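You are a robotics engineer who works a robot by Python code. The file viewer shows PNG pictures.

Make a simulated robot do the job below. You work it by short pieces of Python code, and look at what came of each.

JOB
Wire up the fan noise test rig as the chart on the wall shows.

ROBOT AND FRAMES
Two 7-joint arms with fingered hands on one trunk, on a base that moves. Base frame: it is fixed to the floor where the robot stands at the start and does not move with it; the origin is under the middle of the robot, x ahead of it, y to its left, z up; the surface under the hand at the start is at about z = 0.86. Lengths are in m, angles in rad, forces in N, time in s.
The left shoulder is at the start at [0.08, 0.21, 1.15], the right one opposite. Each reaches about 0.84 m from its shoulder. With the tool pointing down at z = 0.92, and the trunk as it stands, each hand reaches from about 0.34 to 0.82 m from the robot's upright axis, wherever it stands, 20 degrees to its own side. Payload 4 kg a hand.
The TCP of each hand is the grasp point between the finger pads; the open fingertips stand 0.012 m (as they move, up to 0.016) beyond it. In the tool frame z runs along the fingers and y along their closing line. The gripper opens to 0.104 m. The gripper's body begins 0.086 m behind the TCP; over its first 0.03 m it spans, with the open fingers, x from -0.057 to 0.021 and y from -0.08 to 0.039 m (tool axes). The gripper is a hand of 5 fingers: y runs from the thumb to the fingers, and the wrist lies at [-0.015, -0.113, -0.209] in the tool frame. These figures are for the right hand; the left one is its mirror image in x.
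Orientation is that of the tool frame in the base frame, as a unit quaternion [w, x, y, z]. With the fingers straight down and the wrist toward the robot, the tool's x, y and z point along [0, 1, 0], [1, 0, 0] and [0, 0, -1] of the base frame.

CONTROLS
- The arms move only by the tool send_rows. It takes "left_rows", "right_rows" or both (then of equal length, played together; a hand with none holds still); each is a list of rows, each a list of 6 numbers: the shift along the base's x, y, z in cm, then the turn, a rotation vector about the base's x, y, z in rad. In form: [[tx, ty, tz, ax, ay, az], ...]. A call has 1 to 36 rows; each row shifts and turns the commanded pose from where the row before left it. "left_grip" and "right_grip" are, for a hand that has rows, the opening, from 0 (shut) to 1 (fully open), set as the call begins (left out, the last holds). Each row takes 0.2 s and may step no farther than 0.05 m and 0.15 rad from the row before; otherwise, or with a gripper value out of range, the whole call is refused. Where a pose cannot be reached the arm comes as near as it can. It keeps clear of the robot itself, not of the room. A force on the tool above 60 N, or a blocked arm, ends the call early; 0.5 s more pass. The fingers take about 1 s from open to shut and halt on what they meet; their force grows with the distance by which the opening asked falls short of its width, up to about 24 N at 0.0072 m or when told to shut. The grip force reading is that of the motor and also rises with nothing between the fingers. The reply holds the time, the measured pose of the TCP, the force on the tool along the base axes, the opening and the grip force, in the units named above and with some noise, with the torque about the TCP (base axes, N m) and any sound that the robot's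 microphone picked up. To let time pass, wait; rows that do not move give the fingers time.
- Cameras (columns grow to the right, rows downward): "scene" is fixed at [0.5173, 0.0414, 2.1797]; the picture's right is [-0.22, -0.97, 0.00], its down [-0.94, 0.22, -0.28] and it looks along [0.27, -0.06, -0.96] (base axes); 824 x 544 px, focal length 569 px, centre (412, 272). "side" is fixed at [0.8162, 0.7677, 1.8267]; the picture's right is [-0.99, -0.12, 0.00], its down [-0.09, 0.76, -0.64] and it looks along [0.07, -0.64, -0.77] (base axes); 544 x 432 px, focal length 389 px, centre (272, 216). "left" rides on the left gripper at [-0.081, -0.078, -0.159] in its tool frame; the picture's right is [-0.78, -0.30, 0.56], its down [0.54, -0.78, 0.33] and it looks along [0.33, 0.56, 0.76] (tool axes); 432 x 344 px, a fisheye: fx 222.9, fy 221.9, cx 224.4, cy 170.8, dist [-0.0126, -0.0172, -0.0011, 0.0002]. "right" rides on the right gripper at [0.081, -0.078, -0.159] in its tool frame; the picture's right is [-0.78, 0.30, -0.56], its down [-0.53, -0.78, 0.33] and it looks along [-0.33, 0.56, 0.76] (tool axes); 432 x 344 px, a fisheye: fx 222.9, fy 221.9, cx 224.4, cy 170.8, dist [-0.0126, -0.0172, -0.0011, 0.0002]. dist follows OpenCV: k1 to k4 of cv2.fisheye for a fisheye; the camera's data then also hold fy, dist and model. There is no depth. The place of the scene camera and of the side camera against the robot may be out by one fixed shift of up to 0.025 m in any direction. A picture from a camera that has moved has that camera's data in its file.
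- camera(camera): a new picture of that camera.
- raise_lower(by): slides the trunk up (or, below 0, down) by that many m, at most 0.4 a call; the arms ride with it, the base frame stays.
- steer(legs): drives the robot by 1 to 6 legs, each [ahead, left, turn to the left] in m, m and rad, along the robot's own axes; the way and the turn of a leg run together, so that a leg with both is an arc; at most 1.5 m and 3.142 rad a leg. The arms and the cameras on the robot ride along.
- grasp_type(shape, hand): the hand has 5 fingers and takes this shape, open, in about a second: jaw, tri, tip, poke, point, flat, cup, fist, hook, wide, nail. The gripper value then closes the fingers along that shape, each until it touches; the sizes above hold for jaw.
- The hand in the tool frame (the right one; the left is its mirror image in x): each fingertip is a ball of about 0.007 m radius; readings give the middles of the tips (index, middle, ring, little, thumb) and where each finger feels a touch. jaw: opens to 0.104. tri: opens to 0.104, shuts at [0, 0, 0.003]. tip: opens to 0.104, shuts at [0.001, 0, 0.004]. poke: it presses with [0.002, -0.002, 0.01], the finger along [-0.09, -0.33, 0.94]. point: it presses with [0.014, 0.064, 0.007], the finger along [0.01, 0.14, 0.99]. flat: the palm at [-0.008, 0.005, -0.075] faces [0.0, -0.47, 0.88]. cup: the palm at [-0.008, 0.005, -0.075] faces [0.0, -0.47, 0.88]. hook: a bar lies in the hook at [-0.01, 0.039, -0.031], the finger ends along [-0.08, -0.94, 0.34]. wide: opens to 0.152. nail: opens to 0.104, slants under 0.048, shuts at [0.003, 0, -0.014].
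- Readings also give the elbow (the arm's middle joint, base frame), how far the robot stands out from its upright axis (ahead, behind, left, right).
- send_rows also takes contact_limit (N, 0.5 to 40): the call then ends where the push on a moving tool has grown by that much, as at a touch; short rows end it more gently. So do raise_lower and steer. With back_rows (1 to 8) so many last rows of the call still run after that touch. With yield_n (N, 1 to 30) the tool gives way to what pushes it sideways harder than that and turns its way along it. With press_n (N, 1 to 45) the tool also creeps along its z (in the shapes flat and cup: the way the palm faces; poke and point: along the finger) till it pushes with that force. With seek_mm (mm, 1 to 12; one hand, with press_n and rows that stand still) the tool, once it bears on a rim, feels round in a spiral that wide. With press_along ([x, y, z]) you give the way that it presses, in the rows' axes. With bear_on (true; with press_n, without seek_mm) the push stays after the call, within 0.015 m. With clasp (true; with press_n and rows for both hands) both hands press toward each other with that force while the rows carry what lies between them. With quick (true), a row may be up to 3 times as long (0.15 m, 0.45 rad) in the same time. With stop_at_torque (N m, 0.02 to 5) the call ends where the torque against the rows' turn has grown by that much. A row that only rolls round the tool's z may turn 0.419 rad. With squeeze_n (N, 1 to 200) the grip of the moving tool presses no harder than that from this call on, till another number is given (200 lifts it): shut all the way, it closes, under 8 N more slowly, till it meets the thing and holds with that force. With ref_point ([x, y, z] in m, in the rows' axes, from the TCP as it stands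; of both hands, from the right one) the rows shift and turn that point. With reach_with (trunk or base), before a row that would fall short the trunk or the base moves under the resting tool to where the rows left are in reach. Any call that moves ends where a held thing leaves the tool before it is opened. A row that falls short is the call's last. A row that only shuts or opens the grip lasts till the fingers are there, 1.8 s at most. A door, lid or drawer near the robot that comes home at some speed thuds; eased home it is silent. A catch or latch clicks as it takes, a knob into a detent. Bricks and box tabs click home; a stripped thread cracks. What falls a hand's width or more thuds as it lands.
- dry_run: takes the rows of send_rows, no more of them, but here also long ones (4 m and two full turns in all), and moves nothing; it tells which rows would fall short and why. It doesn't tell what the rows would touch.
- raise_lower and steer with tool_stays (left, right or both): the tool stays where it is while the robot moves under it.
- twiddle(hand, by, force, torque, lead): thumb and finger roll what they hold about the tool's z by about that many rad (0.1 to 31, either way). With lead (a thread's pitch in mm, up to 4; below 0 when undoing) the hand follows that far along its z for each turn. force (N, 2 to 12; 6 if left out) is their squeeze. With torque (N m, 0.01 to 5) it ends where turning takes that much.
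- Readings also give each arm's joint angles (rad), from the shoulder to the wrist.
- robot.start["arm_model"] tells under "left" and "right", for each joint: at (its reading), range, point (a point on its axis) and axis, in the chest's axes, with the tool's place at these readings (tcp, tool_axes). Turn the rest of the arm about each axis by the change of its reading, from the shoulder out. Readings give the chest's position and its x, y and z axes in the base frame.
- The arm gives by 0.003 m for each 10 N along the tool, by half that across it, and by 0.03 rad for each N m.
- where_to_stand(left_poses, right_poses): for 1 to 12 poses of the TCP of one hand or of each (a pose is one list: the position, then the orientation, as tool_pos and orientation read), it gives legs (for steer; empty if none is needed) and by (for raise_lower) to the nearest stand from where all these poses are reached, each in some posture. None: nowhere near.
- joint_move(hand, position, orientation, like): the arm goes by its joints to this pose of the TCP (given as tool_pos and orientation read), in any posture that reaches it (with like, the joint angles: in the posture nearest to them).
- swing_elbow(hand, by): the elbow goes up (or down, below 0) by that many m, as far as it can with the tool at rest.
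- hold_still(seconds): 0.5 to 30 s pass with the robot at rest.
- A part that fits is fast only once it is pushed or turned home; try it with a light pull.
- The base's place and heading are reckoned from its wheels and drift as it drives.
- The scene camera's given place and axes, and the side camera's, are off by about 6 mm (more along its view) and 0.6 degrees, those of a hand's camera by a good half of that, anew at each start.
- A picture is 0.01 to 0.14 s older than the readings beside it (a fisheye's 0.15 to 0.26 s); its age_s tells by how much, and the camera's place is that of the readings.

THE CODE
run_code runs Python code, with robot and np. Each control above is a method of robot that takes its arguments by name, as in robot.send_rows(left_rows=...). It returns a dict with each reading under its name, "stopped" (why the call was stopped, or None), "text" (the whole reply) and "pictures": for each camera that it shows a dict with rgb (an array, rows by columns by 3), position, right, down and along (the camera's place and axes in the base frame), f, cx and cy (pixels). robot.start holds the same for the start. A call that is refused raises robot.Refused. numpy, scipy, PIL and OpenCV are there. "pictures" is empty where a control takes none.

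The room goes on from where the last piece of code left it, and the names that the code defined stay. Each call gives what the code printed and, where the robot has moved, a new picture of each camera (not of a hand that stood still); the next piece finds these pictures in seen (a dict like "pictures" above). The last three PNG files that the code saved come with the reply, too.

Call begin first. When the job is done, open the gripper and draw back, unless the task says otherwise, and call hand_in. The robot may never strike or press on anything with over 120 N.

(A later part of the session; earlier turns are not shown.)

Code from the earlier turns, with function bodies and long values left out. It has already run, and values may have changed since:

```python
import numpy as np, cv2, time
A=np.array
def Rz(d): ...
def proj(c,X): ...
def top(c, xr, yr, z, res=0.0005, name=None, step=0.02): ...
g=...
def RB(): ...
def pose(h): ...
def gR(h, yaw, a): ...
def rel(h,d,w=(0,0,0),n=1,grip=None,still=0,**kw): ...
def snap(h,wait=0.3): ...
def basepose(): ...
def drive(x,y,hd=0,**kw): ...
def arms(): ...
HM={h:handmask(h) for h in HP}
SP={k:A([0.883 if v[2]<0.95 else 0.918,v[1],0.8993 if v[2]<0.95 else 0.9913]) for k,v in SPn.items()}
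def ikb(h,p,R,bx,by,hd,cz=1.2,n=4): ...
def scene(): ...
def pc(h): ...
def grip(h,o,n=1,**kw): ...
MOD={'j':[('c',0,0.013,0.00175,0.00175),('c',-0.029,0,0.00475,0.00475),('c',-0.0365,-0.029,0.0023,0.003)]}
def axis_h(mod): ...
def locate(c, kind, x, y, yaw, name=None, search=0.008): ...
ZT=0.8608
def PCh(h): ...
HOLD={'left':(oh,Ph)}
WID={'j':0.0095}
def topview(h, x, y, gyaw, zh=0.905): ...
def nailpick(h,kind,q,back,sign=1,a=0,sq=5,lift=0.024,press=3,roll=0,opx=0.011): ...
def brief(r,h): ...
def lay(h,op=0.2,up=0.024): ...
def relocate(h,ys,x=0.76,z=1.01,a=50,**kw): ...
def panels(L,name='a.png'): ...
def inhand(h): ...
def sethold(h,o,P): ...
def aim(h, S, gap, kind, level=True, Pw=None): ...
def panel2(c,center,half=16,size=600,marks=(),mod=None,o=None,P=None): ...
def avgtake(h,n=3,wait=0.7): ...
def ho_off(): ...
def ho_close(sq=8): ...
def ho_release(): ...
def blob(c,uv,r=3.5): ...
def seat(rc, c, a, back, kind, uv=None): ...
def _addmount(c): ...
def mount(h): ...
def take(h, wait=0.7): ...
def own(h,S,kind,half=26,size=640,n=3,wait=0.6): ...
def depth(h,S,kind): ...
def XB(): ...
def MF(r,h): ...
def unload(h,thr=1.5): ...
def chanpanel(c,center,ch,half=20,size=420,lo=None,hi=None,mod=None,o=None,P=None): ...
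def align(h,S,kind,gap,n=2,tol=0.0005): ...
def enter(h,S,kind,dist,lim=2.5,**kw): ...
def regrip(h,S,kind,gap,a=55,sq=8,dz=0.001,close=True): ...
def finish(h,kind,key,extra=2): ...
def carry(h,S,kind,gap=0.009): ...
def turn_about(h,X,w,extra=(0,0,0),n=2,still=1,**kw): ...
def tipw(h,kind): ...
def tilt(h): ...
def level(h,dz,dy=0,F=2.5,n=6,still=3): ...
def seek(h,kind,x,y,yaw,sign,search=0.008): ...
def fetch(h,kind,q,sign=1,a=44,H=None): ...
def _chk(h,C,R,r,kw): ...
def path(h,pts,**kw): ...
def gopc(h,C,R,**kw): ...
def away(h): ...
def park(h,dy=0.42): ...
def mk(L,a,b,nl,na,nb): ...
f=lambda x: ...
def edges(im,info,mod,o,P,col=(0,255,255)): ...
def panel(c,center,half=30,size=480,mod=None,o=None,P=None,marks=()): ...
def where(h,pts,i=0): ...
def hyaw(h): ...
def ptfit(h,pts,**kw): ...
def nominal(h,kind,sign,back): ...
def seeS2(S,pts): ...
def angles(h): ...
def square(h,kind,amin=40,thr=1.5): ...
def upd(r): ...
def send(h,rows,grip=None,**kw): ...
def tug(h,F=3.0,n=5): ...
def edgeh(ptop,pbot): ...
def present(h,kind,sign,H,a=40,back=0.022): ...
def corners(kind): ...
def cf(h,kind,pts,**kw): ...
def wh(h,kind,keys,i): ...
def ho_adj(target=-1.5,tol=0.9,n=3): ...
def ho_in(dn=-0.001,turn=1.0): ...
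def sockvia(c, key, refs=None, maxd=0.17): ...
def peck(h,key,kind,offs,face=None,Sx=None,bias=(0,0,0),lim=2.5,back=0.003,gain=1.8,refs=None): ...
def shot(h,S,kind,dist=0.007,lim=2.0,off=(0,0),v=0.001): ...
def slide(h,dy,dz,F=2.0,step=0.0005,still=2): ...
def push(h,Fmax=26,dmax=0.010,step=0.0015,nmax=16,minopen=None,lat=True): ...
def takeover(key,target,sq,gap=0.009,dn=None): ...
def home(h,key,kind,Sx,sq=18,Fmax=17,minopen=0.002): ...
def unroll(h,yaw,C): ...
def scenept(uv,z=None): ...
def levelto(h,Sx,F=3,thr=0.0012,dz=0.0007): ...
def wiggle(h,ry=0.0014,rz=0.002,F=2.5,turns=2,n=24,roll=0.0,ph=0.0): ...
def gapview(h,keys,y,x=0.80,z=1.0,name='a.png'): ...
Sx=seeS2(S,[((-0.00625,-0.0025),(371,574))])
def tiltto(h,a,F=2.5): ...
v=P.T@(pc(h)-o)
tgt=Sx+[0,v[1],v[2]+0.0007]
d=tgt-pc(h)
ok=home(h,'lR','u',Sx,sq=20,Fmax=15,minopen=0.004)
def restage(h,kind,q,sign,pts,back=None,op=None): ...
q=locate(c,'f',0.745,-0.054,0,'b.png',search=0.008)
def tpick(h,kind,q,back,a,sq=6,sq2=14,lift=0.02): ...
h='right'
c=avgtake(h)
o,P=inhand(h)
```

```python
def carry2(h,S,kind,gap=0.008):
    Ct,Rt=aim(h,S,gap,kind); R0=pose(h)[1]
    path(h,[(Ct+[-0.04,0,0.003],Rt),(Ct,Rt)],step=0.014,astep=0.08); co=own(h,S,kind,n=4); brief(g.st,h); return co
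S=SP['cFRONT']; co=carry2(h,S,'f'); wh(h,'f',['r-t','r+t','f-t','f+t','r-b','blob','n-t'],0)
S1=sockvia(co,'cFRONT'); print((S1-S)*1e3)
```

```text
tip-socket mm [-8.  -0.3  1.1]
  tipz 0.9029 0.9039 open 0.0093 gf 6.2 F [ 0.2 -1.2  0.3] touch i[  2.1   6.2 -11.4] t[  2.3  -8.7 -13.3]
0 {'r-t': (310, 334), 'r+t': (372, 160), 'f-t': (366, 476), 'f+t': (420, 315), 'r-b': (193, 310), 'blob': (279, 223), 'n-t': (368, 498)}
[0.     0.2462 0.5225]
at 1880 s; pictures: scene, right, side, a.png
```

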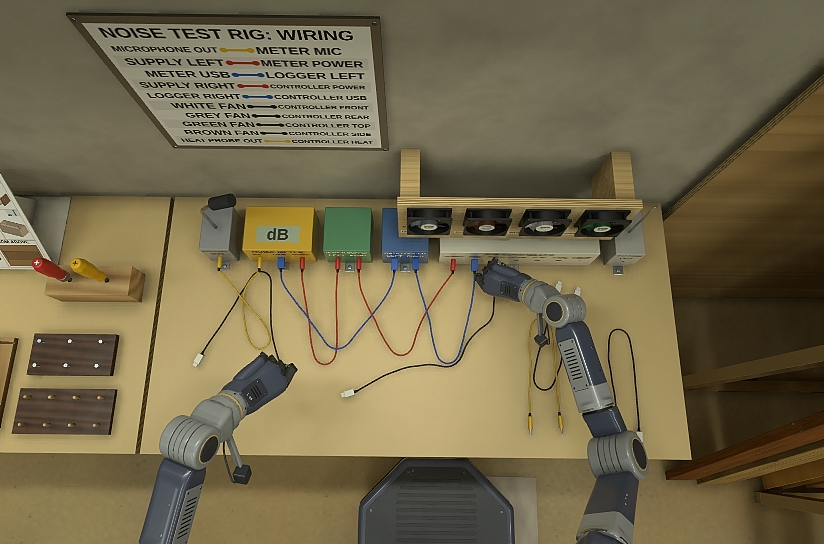

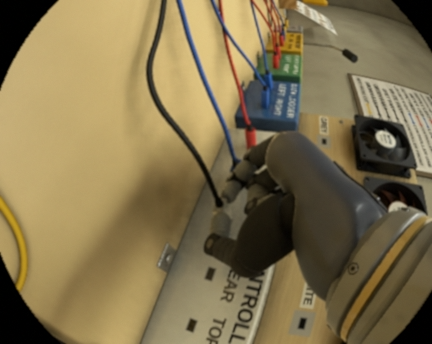

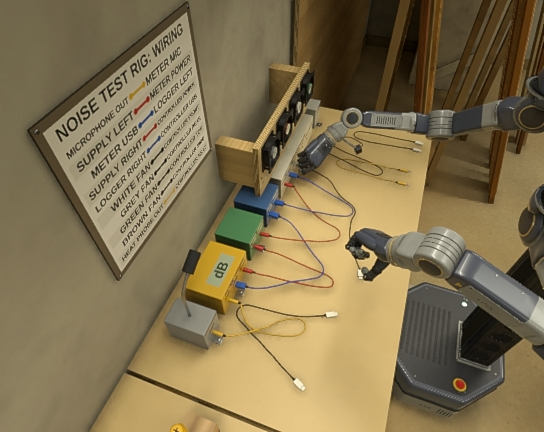

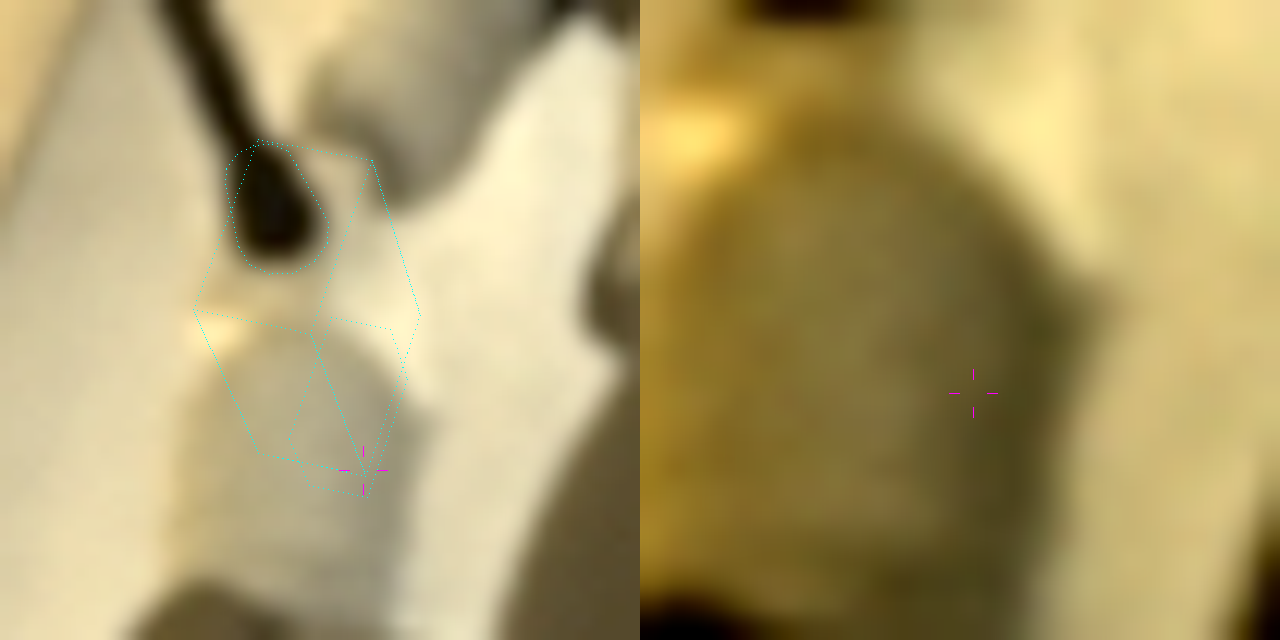

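```python
Sx=S1
r=shot(h,Sx,'f',lim=2.0); brief(r,h)
c=take(h); S2=sockvia(c,'cFRONT'); print('at touch',depth(h,S2,'f'), blob(c,proj(c,inhand(h)[0]-0.023*inhand(h)[1][:,0]))-proj(c,inhand(h)[0]-0.023*inhand(h)[1][:,0]))
slide(h,0,0,F=2.5,still=4); print(depth(h,S2,'f'))
if depth(h,S2,'f')[0]<2.5: wiggle(h)
co=own(h,Sx,'f',n=4); S2=sockvia(co,'cFRONT'); print(depth(h,S2,'f')); brief(g.st,h)
```

```text
offset [-8.  -0.6  0.5]
depth [ 1.  -0.4 -0.1] F [-0.4  1.1  0. ] touch pinch [-24.    1.6   3.7]
  tipz 0.9028 0.9043 open 0.0089 gf 6.1 F [-0.4  1.1 -0.4] touch i[-0.4  4.6 -9.8] t[  1.5  -8.  -13.3]
at touch [ 1.  -0.6  0.1] [-0.6343  0.0197]
slide moved [1.4 0.3 0.7] F [-1.3  1.6  0. ] None
[ 2.3 -0.3  0.8]
wiggle moved [ 0.4  0.1 -0.5] F [-2.3  1.4 -0.7] None
tip-socket mm [ 2.7 -0.   0.1]
[ 2.7 -0.3 -0.2]
  tipz 0.9027 0.9041 open 0.0086 gf 14.1 F [-2.3  0.6  0.1] touch i[  0.9   5.9 -10.3] t[  1.4  -8.1 -11.8]
at 1892 s; pictures: scene, right, side, a.png
```

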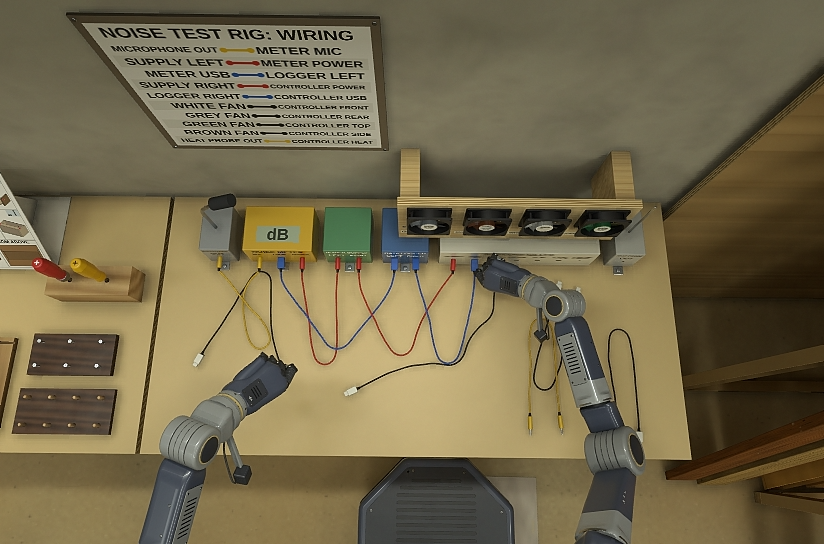

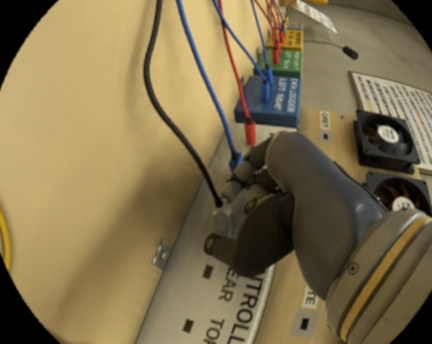

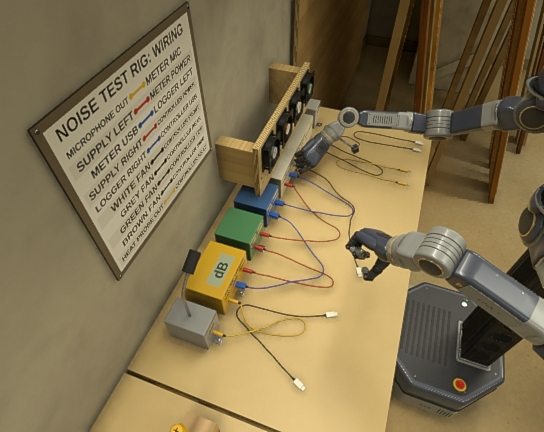

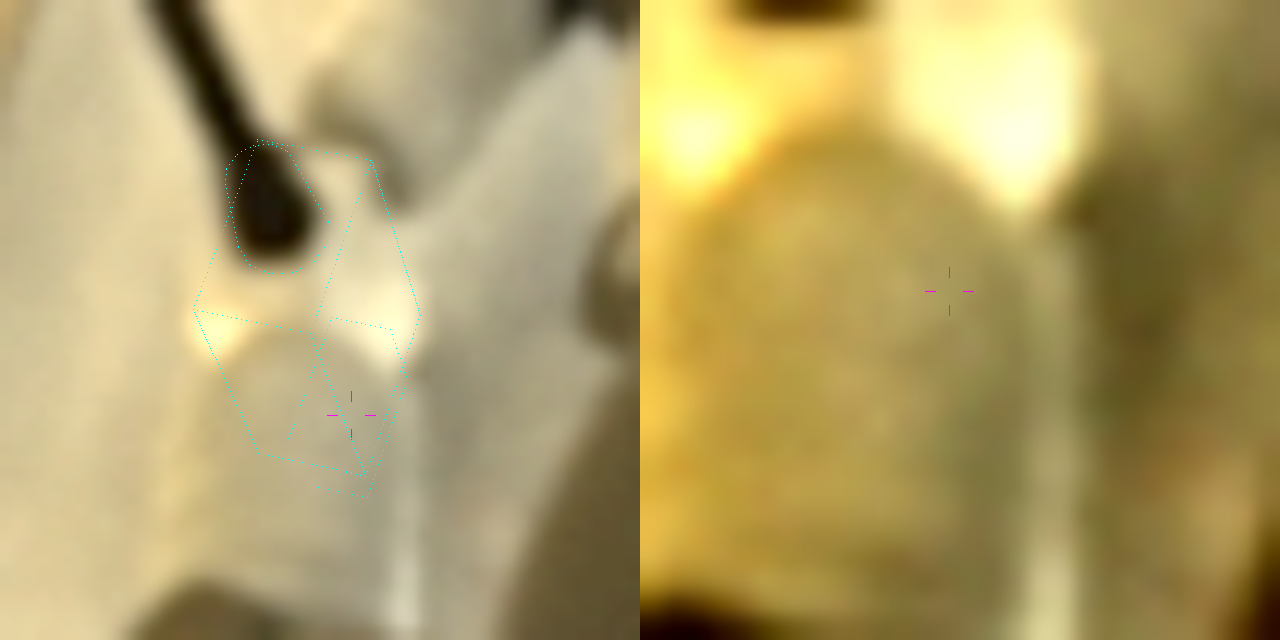

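```python
Sx=S2; z0=pc(h)[2]; tiltto(h,50); print((pc(h)[2]-z0)*1e3,((pc(h)-Sx)*1e3).round(1))
ok=home(h,'cFRONT','f',Sx,sq=18,Fmax=13,minopen=0.004)
if not ok: co=own(h,Sx,'f')
```

```text
0.08727902263305776 [-23.1   1.9   3.6]
   >> heard: snap
push mm:N 0.3:4 2.7:7 3.7:9 4.5:10 7.8:8 9.0:9 | lat [0.2 0.8] [0.9 0.8] open 0.0081 
home True [-14.2   2.2   4.3]
push mm:N 0.2:10 | lat [0. 0.] [0.2 1.8] open 0.0081
at 1907 s; pictures: scene, right, side
```

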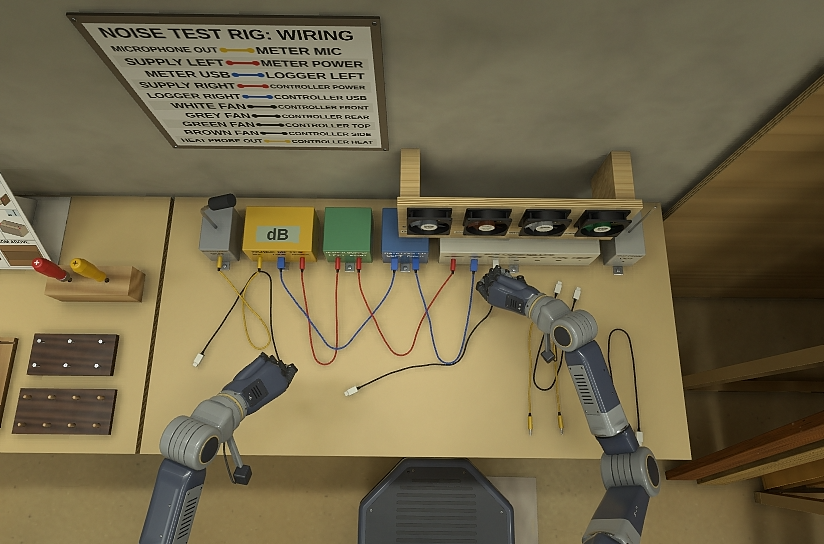

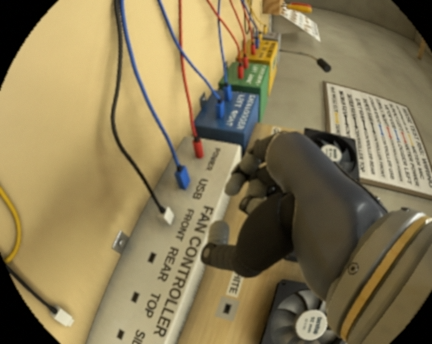

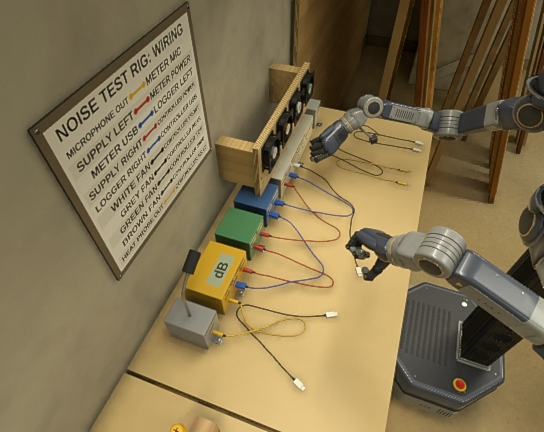

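```python
park('right',0.36); arms()
for by in (0.05,-0.05,-0.12):
    print(by,'L pick',ikb('left',(0.485,-0.326,0.856),gR('left',0,0),0.16,by,0),'\n   L lay',[ikb('left',(0.765,-0.11,0.856),gR('left',y,0),0.16,by,0)[0] for y in (130,150,165)],
      'R pick',ikb('right',(0.485,-0.372,0.856),gR('right',0,0),0.16,by,0)[::2],'R tp',[ikb('right',(0.77,-0.11,0.86),gR('right',y,44),0.16,by,0)[0] for y in (-60,-30,0,20,35)])
```

```text
left tcp [0.587 0.417 1.089] elbow [0.2   0.561 1.21 ] q [1.662, 1.569, -1.3, 1.911, 1.868, -1.1, -0.956]
right tcp [ 0.592 -0.314  1.086] elbow [ 0.291 -0.396  1.041] q [1.321, 0.991, -0.705, 1.826, 1.377, -1.747, -1.026]
chest [0.1557 0.0666 1.219 ] base [ 0.1622  0.0525 -0.065 ]
0.05 L pick (0.69, array([-1.18,  0.98,  0.3 ,  0.74,  0.13, -1.15, -0.65]), array([0.33, 0.03, 1.01])) 
   L lay [-0.03, -0.19, -0.32] R pick (0.36, array([ 0.25, -0.47,  1.23])) R tp [0.77, 0.98, 1.02, 0.82, 0.54]
-0.05 L pick (0.61, array([-1.16,  0.68,  0.33,  1.25,  0.21, -1.4 , -0.71]), array([ 0.31, -0.01,  0.95])) 
   L lay [0.57, 0.29, -0.19] R pick (0.37, array([ 0.27, -0.56,  1.24])) R tp [0.66, 1.07, 1.15, 1.01, 0.7]
-0.12 L pick (0.48, array([-1.15,  0.52,  0.41,  1.51,  0.26, -1.53, -0.78]), array([ 0.29, -0.04,  0.93])) 
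   L lay [0.58, 0.46, 0.37] R pick (0.31, array([ 0.32, -0.62,  1.26])) R tp [0.64, 1.06, 1.21, 1.15, 0.79]
at 1909 s; pictures: scene, right, side
```

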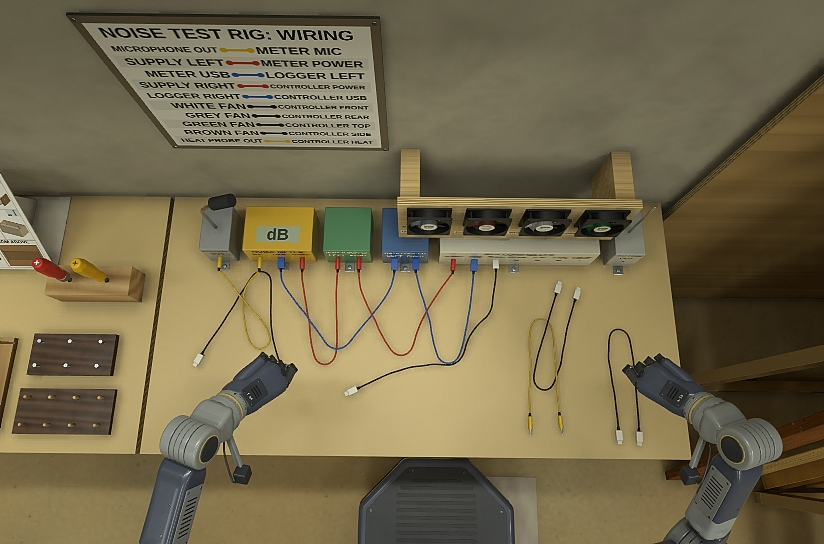

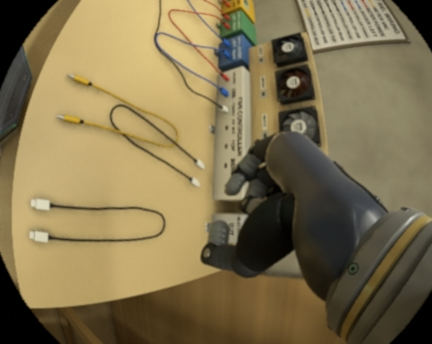

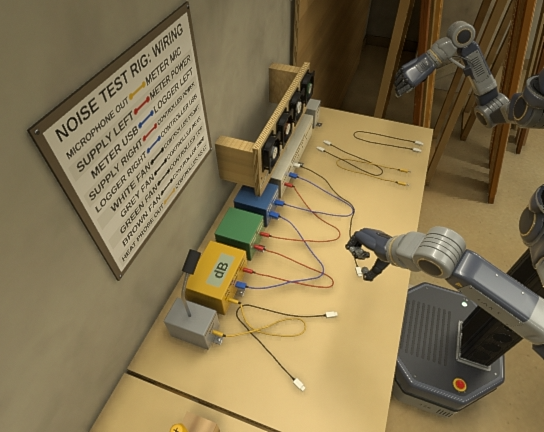

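```python
import inspect
from PIL import Image
c=scene()
im=top(c,(0.42,0.96),(-0.5,0.75),ZT+0.004,res=0.0009,name='a.png',step=0.05)
s=snap('side',0); Image.fromarray(s['rgb']).resize((1088,864),Image.LANCZOS).save('b.png')
print(basepose()); arms()
```

```text
[ 0.1622  0.0525 -0.065 ]
left tcp [0.587 0.417 1.089] elbow [0.2   0.561 1.21 ] q [1.662, 1.569, -1.3, 1.911, 1.868, -1.1, -0.956]
right tcp [ 0.592 -0.314  1.086] elbow [ 0.291 -0.396  1.041] q [1.321, 0.991, -0.705, 1.826, 1.377, -1.747, -1.026]
chest [0.1557 0.0666 1.219 ] base [ 0.1622  0.0525 -0.065 ]
at 1909 s; pictures: a.png, b.png
```

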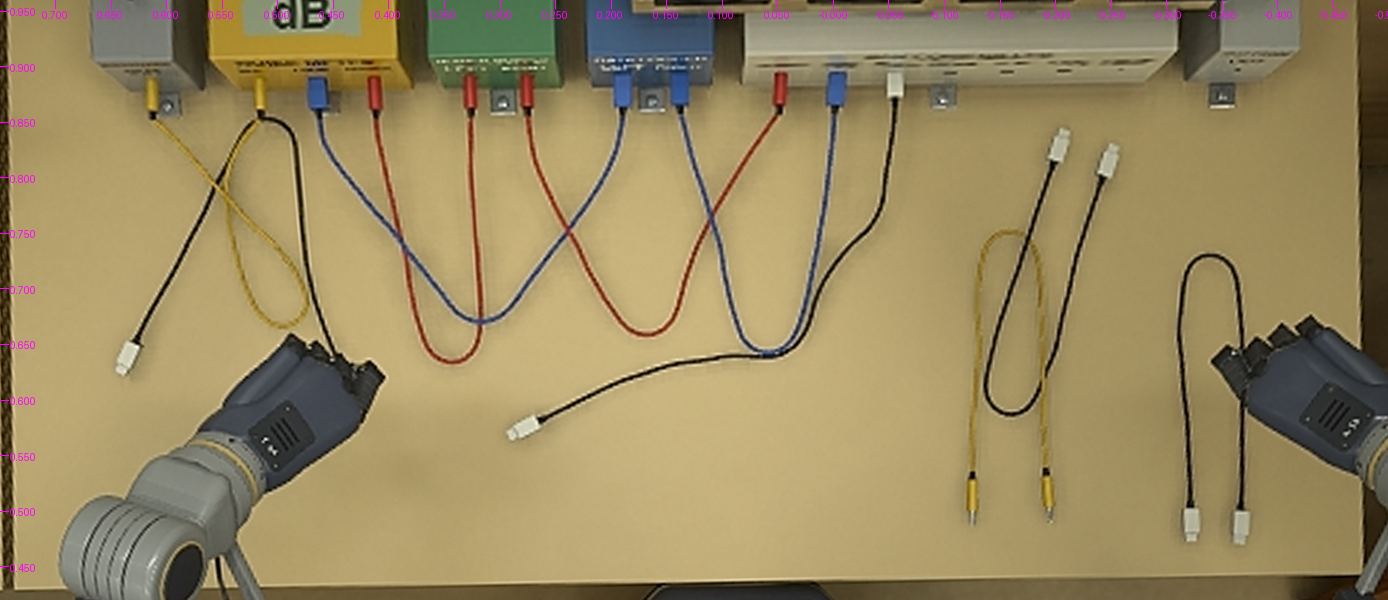

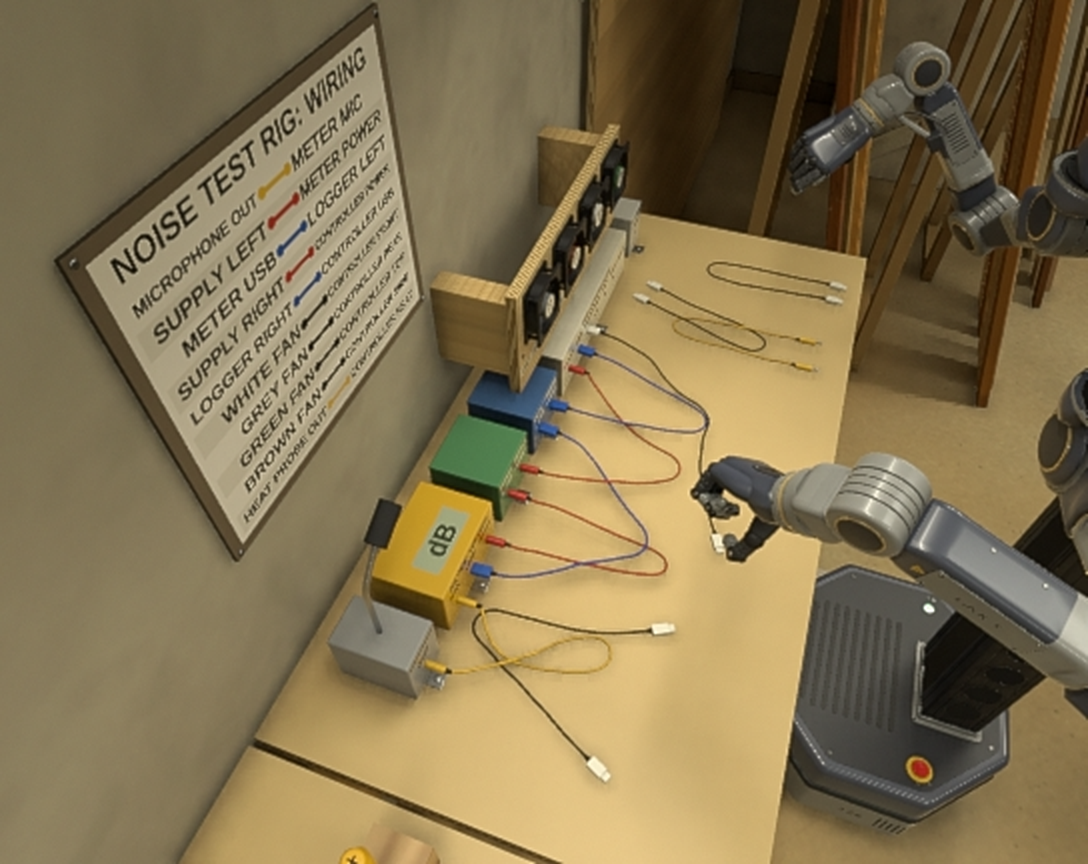

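```python
drive(0.162,0.18,0); print(basepose())
q=seek('left','f',0.612,0.43,-155,1,search=0.02); print(q)
top(g.c,(0.55,0.9),(0.33,0.68),ZT+0.004,res=0.0005,name='a.png')
```

```text
base [ 0.1637  0.1823 -0.4088] None
[ 0.1637  0.1823 -0.4088]
plug front [0.6096 0.4323] yaw -153.9 cost 202
[   0.6096    0.4323 -153.9268]
at 1915 s; pictures: scene, right, left, side, b.png, a.png
```

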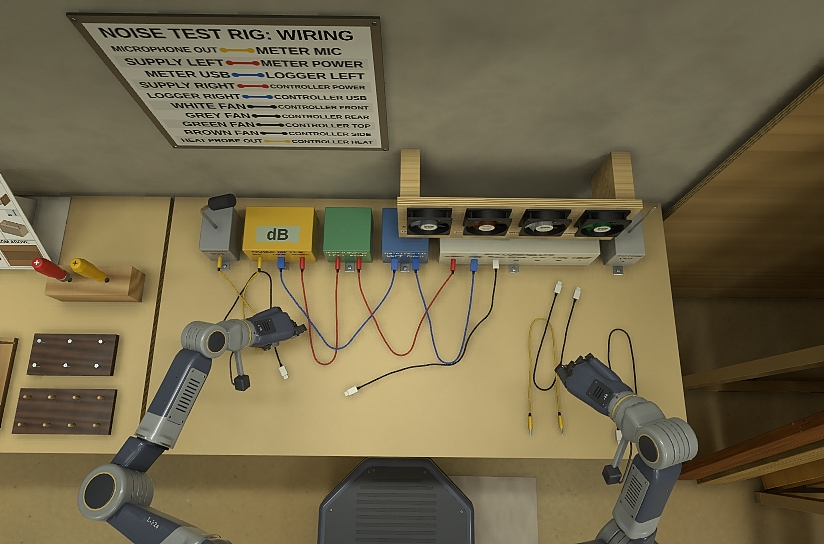

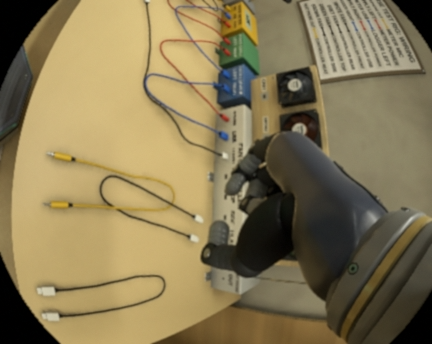

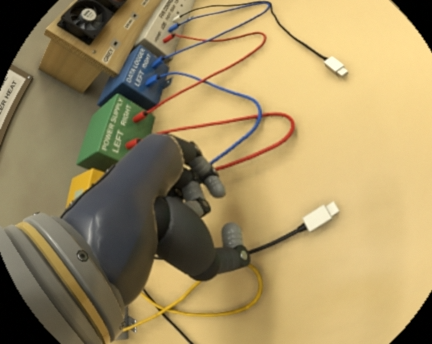

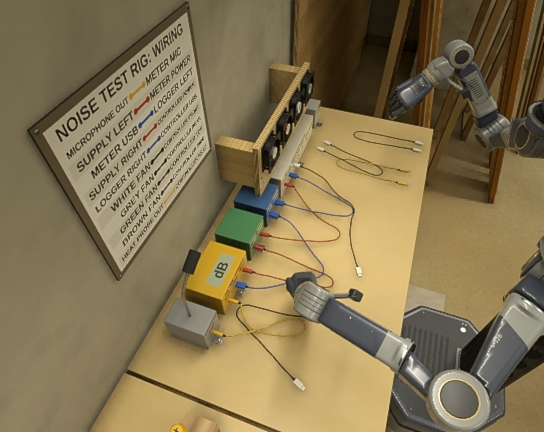

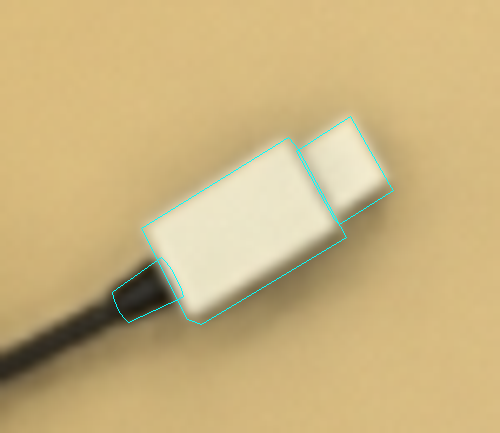

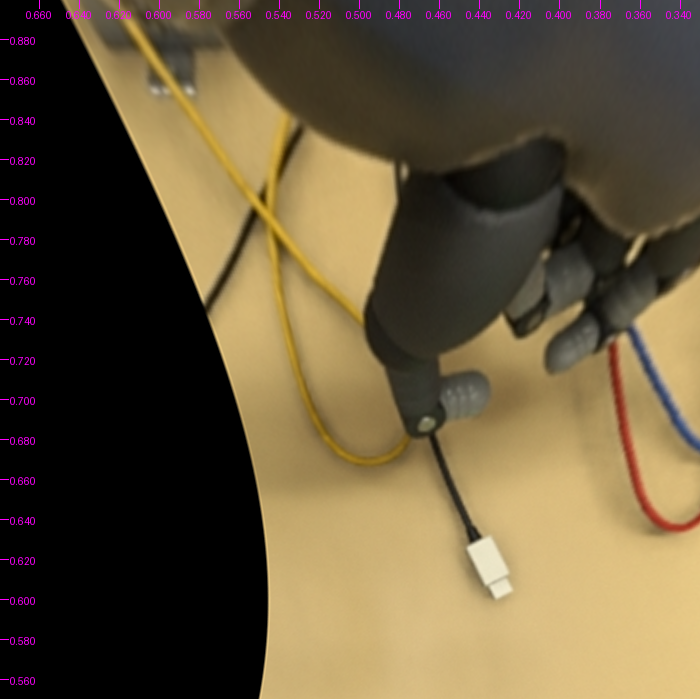

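```python
h='left'
nailpick(h,'f',q,0.0108,sign=1,lift=0.02,opx=0.010); grip(h,0,2,squeeze_n=10)
path(h,[((0.615,0.42,0.92),gR(h,40,0)),((0.62,0.33,0.94),gR(h,75,0)),((0.61,0.22,0.95),gR(h,85,0))],step=0.015); brief(g.st,h)
top(scene(),(0.42,0.96),(-0.1,0.75),ZT+0.004,res=0.0009,name='a.png',step=0.05)
```

```text
tipz 0.8674 0.8685 open 0.0235 gf 0.1 F [-0.3 -0.2  3.8] touch i[-6.1 14.6 -6.9] t[ -3.1 -20.3  -6.9]
  tipz 0.8670 0.8685 open 0.0107 gf 5.3 F [-1.2 -0.   2.9] touch i[ -3.2  10.8 -10.5] t[ -2.9  -8.  -13.4]
  tipz 0.8851 0.8868 open 0.0100 gf 4.2 F [ 0.3 -0.4  0.2] touch i[ -2.1   6.3 -12.7] t[ -2.4  -7.8 -14.9]
  tipz 0.9503 0.9521 open 0.0093 gf 10.1 F [-0.7 -0.7 -0.1] touch i[ -0.5   5.7 -10.3] t[ -1.7  -8.5 -13.2]
at 1930 s; pictures: scene, left, side, a.png
```

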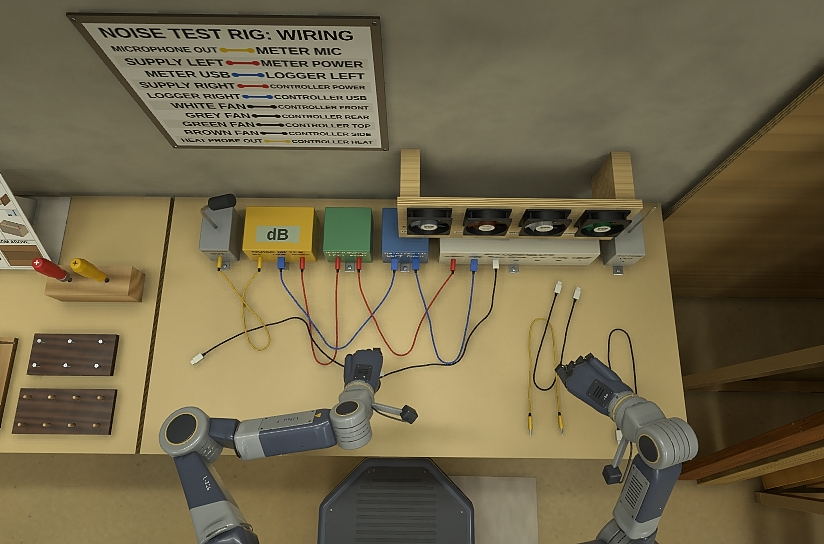

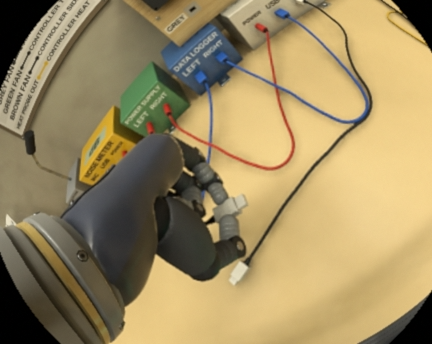

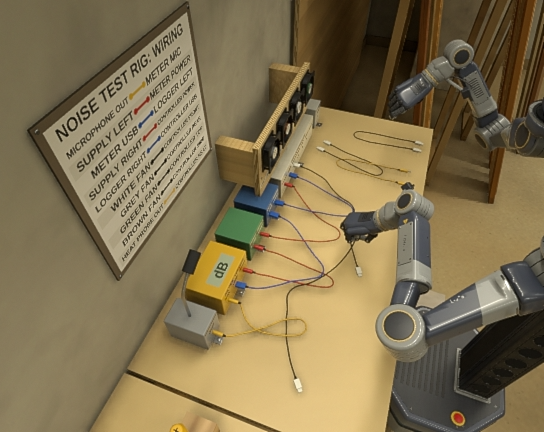

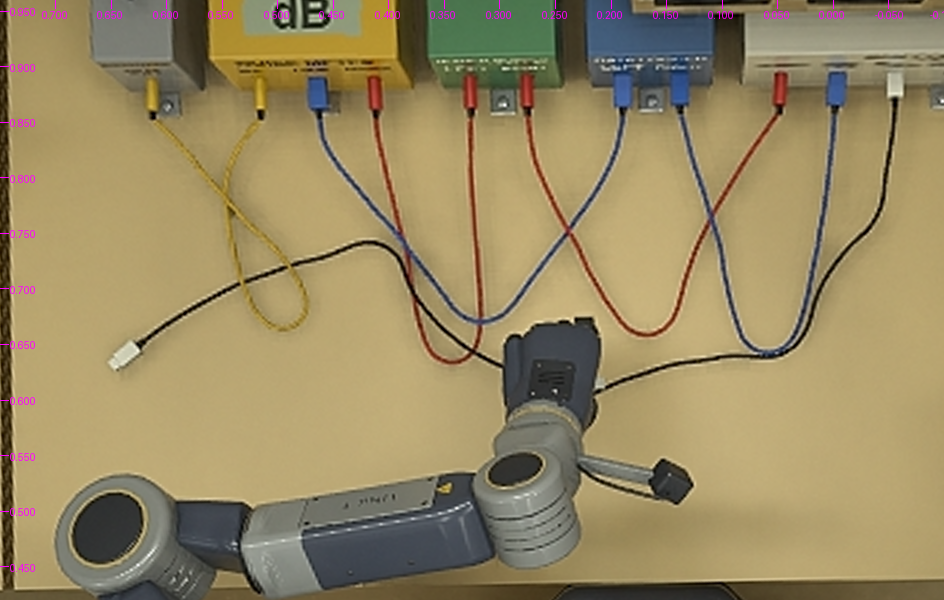

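```python
path(h,[((0.55,0.21,0.97),gR(h,75,0)),((0.50,0.17,0.96),gR(h,75,0)),((0.49,0.06,0.94),gR(h,80,0))],step=0.015); brief(g.st,h)
top(scene(),(0.42,0.96),(-0.1,0.75),ZT+0.004,res=0.0009,name='a.png',step=0.05)
```

```text
tipz 0.9389 0.9407 open 0.0093 gf 10.2 F [-0.1  0.2 -0.7] touch i[ -1.1   5.5 -11. ] t[ -1.   -7.8 -11.9]
at 1934 s; pictures: scene, left, side, a.png
```

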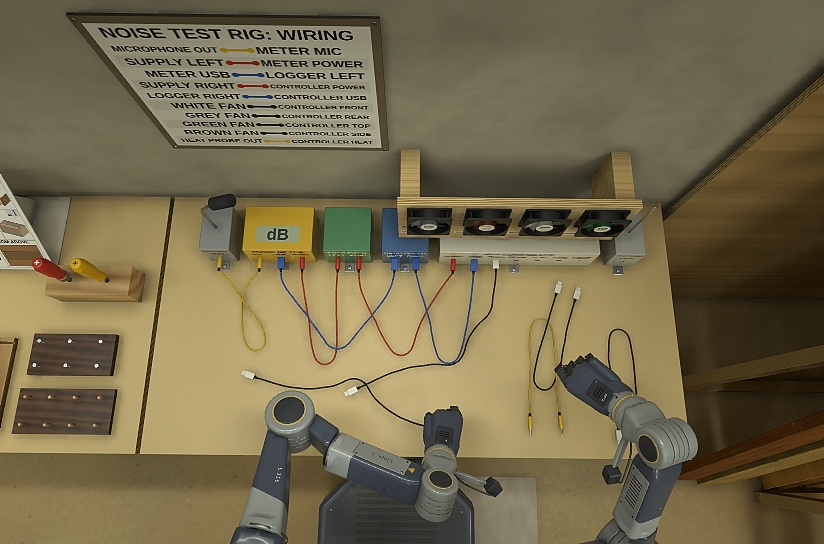

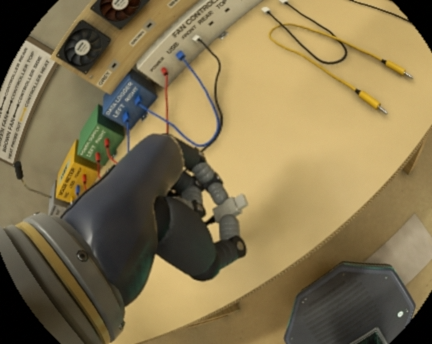

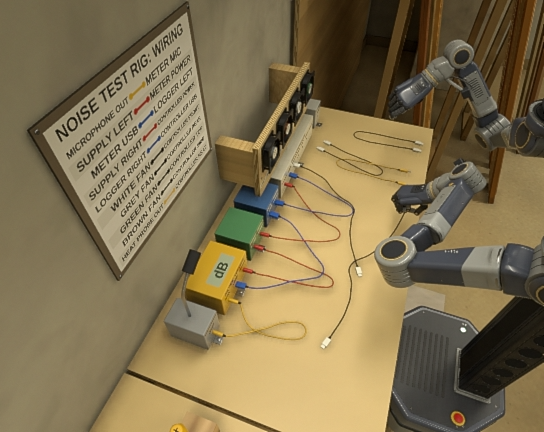

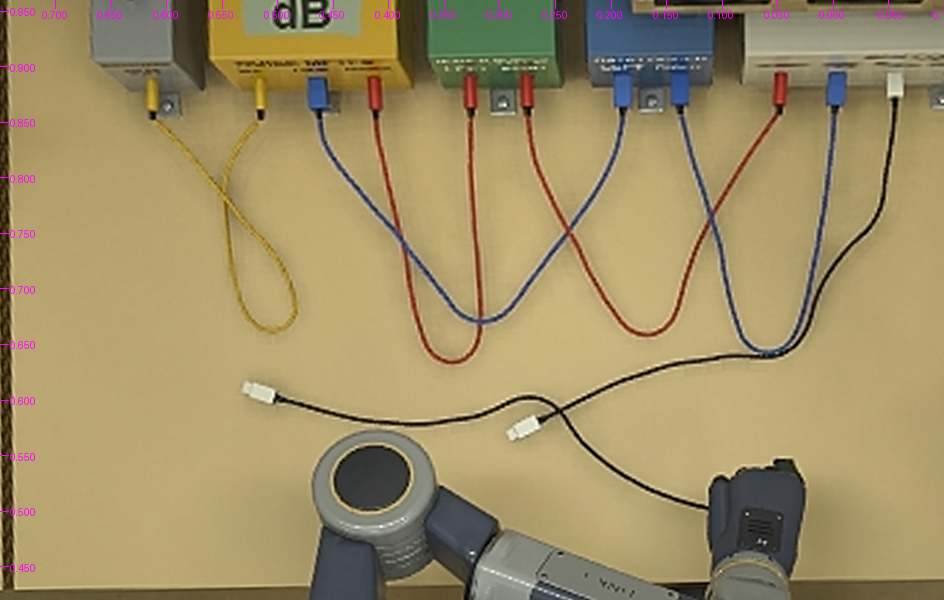

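```python
for C,yw in [((0.66,-0.075,0.868),150),((0.70,-0.085,0.868),150),((0.66,-0.075,0.868),160),((0.6,-0.07,0.93),130)]:
    R=gR('left',yw,0); print(C,yw,ikb('left',A(C)-R@PCh('left'),R,0.162,-0.04,0))
for C,yw in [((0.66,-0.075,0.868),-30),((0.70,-0.085,0.868),-20)]:
    R=gR('right',yw,44); print('R',C,yw,ikb('right',A(C)-R@PCh('right'),R,0.162,-0.04,0))
drive(0.162,0.06,0); brief(g.st,h)
top(scene(),(0.42,0.96),(-0.3,0.6),ZT+0.004,res=0.0009,name='a.png',step=0.05)
```

```text
(0.66, -0.075, 0.868) 150 (0.34, array([-1.18,  0.88,  0.83,  1.1 , -1.25, -1.66,  1.41]), array([ 0.32, -0.05,  1.  ]))
(0.7, -0.085, 0.868) 150 (0.37, array([-1.02,  0.96,  0.7 ,  0.89, -1.2 , -1.64,  1.47]), array([ 0.36, -0.05,  1.01]))
(0.66, -0.075, 0.868) 160 (0.32, array([-1.17,  0.98,  0.95,  0.99, -1.39, -1.69,  1.57]), array([ 0.33, -0.07,  1.02]))
(0.6, -0.07, 0.93) 130 (0.31, array([-1.44,  0.77,  0.86,  1.59, -1.21, -1.7 ,  0.93]), array([ 0.26, -0.04,  0.97]))
R (0.66, -0.075, 0.868) -30 (0.75, array([ 0.65,  0.59, -1.59,  1.82, -0.11, -1.09, -0.13]), array([ 0.37, -0.37,  0.95]))
R (0.7, -0.085, 0.868) -20 (0.85, array([ 0.69,  0.62, -1.46,  1.72,  0.19, -0.88, -0.49]), array([ 0.37, -0.38,  0.95]))
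base [ 0.1634  0.0588 -0.1796] None
  tipz 0.9415 0.9427 open 0.0088 gf 10.5 F [ 0.3 -0.5 -0.5] touch i[ -1.1   5.  -11. ] t[ -2.4  -8.8 -13.2]
at 1936 s; pictures: scene, right, left, side, a.png
```

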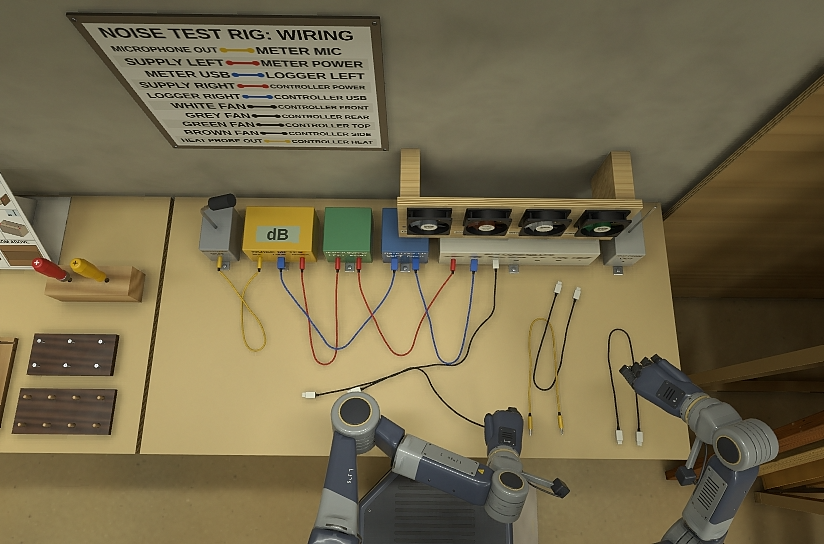

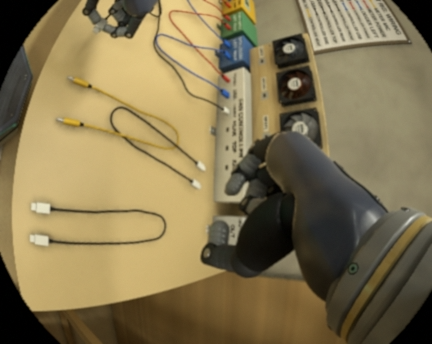

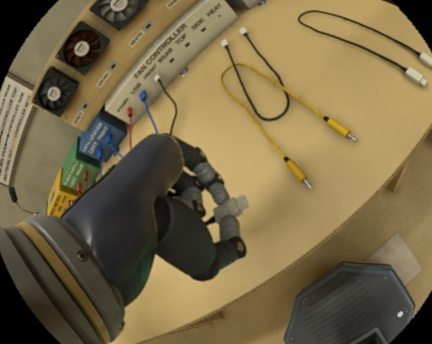

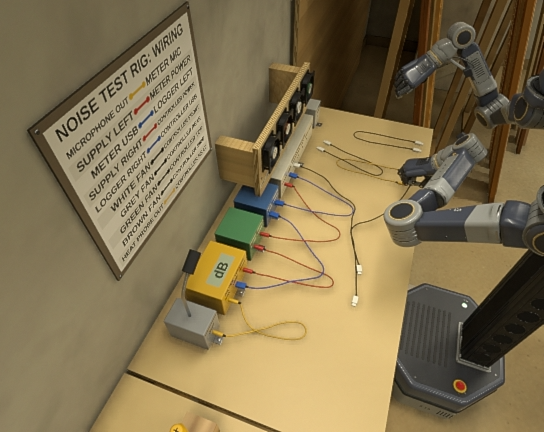

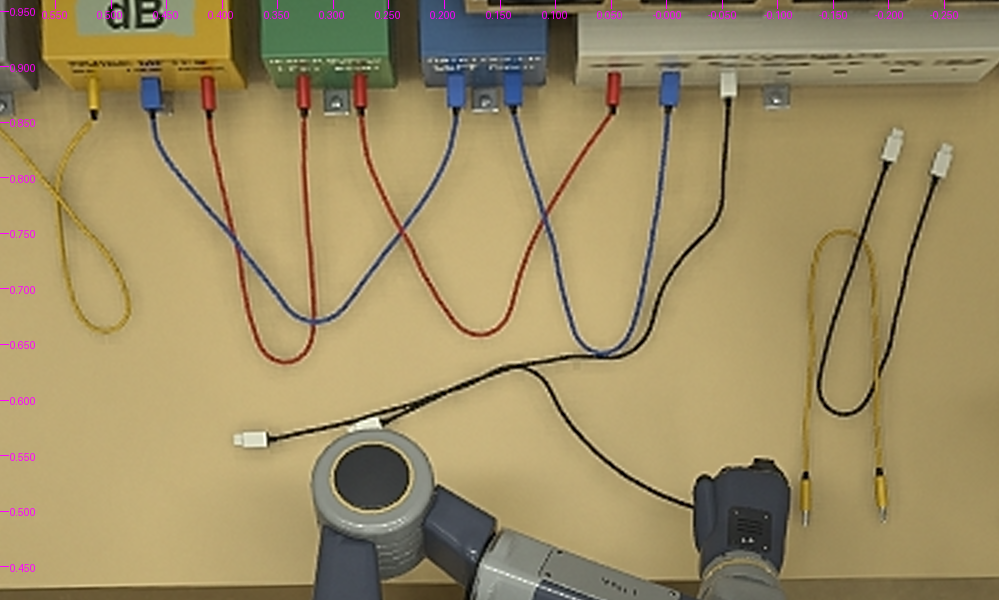

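```python
gopc(h,(0.53,-0.05,0.95),gR(h,90,0),step=0.015)
drive(0.162,-0.04,0); brief(g.st,h)
path(h,[((0.57,-0.13,0.94),gR(h,110,0)),((0.63,-0.10,0.92),gR(h,140,0)),((0.685,-0.078,0.89),gR(h,158,0))],step=0.015); brief(g.st,h)
lay(h,op=(WID['f']+0.011)/0.104)
path(h,[((0.62,-0.02,0.97),gR(h,130,0)),((0.58,0.15,1.02),gR(h,90,0))],step=0.035,astep=0.14); park(h)
top(scene(),(0.42,0.96),(-0.45,0.45),ZT+0.004,res=0.0009,name='a.png',step=0.05)
```

```text
base [ 0.1634 -0.0382 -0.4661] None
  tipz 0.9488 0.9499 open 0.0087 gf 9.9 F [ 0.4 -0.2 -0.2] touch i[ -2.9   5.5 -11.4] t[ -3.5  -9.2 -14.8]
  tipz 0.8916 0.8928 open 0.0087 gf 10.1 F [-0.3  0.3 -0.4] touch i[ -2.2   5.1 -12. ] t[ -3.6  -9.2 -14.2]
lay at [ 0.6858 -0.0777  0.8674] True
at 1954 s; pictures: scene, right, left, side, a.png
```

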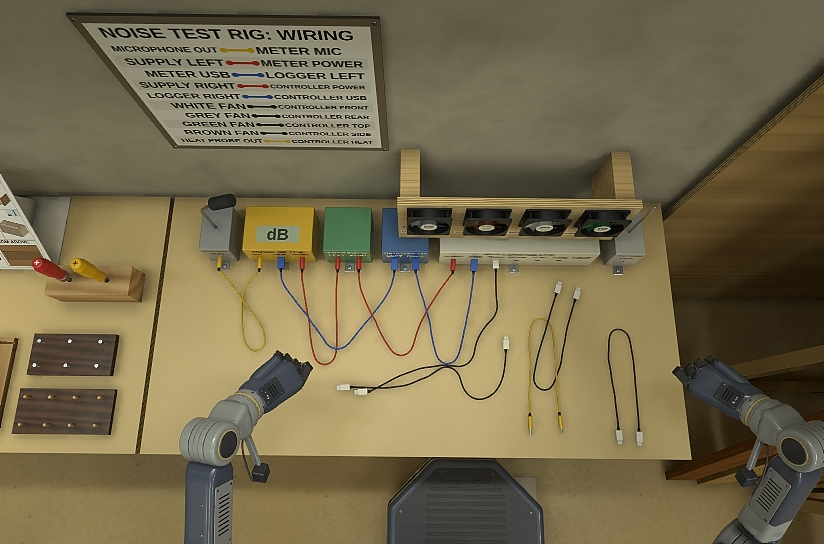

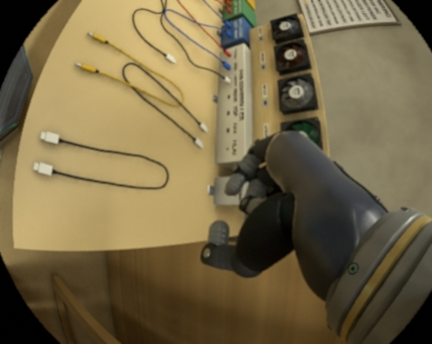

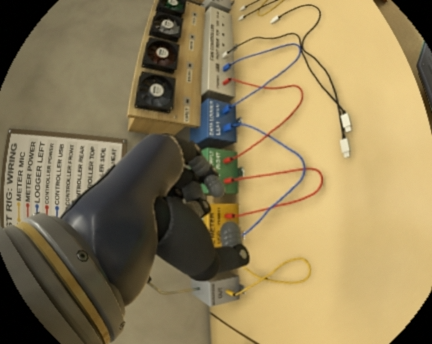

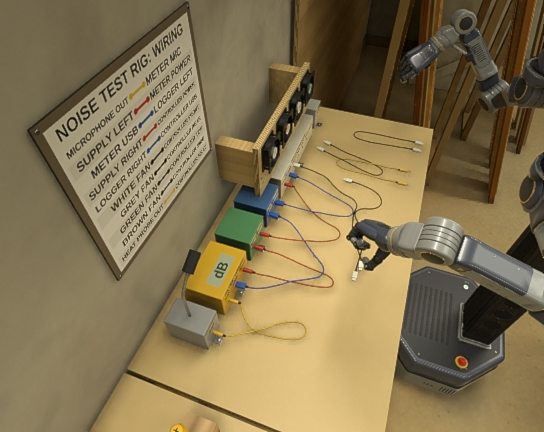

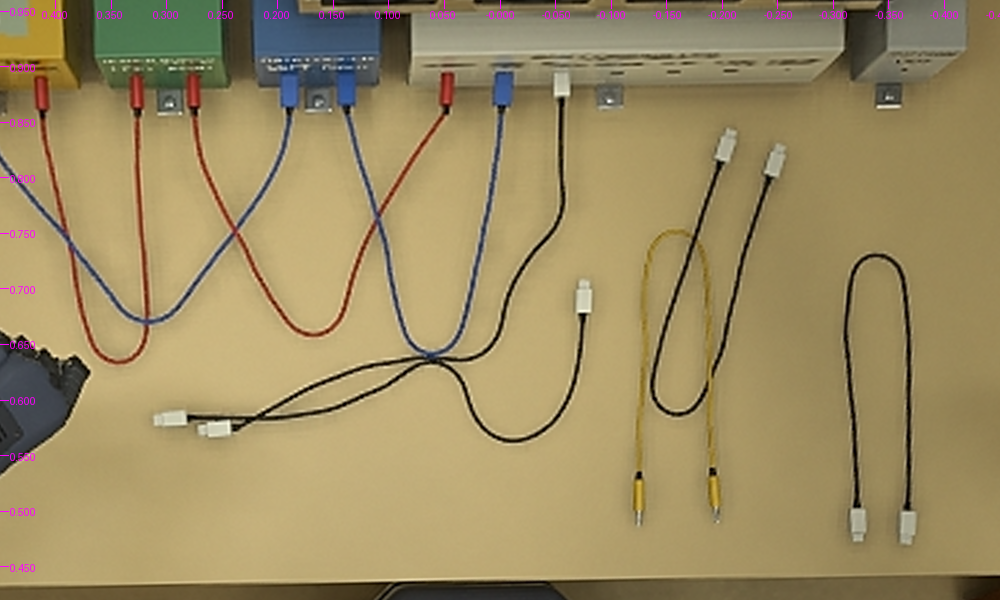

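```python
h='right'
r_,cs=relocate('right',(-0.26,-0.12)); print(r_, basepose())
c=topview('right',0.69,-0.077,-5,zh=0.92); q=locate(c,'f',0.70,-0.075,-2,'b.png',search=0.012); print(q)
Image.fromarray(cs[0]['rgb']).resize((1080,860),Image.LANCZOS).save('a.png')
```

```text
reloc n=9 shift mm [-1.5 -2.9  0.5] turn deg -0.41 rms px 0.16 ['GREEN', 'cHEAT', 'cREAR', 'cSIDE', 'cTOP']
[-0.0015 -0.0029  0.0005 -0.0071] [ 0.1638 -0.0404 -0.0587]
plug front [ 0.6964 -0.0802] yaw -3.2 cost 213
[ 0.6964 -0.0802 -3.2025]
at 1962 s; pictures: scene, right, side, b.png, a.png
```

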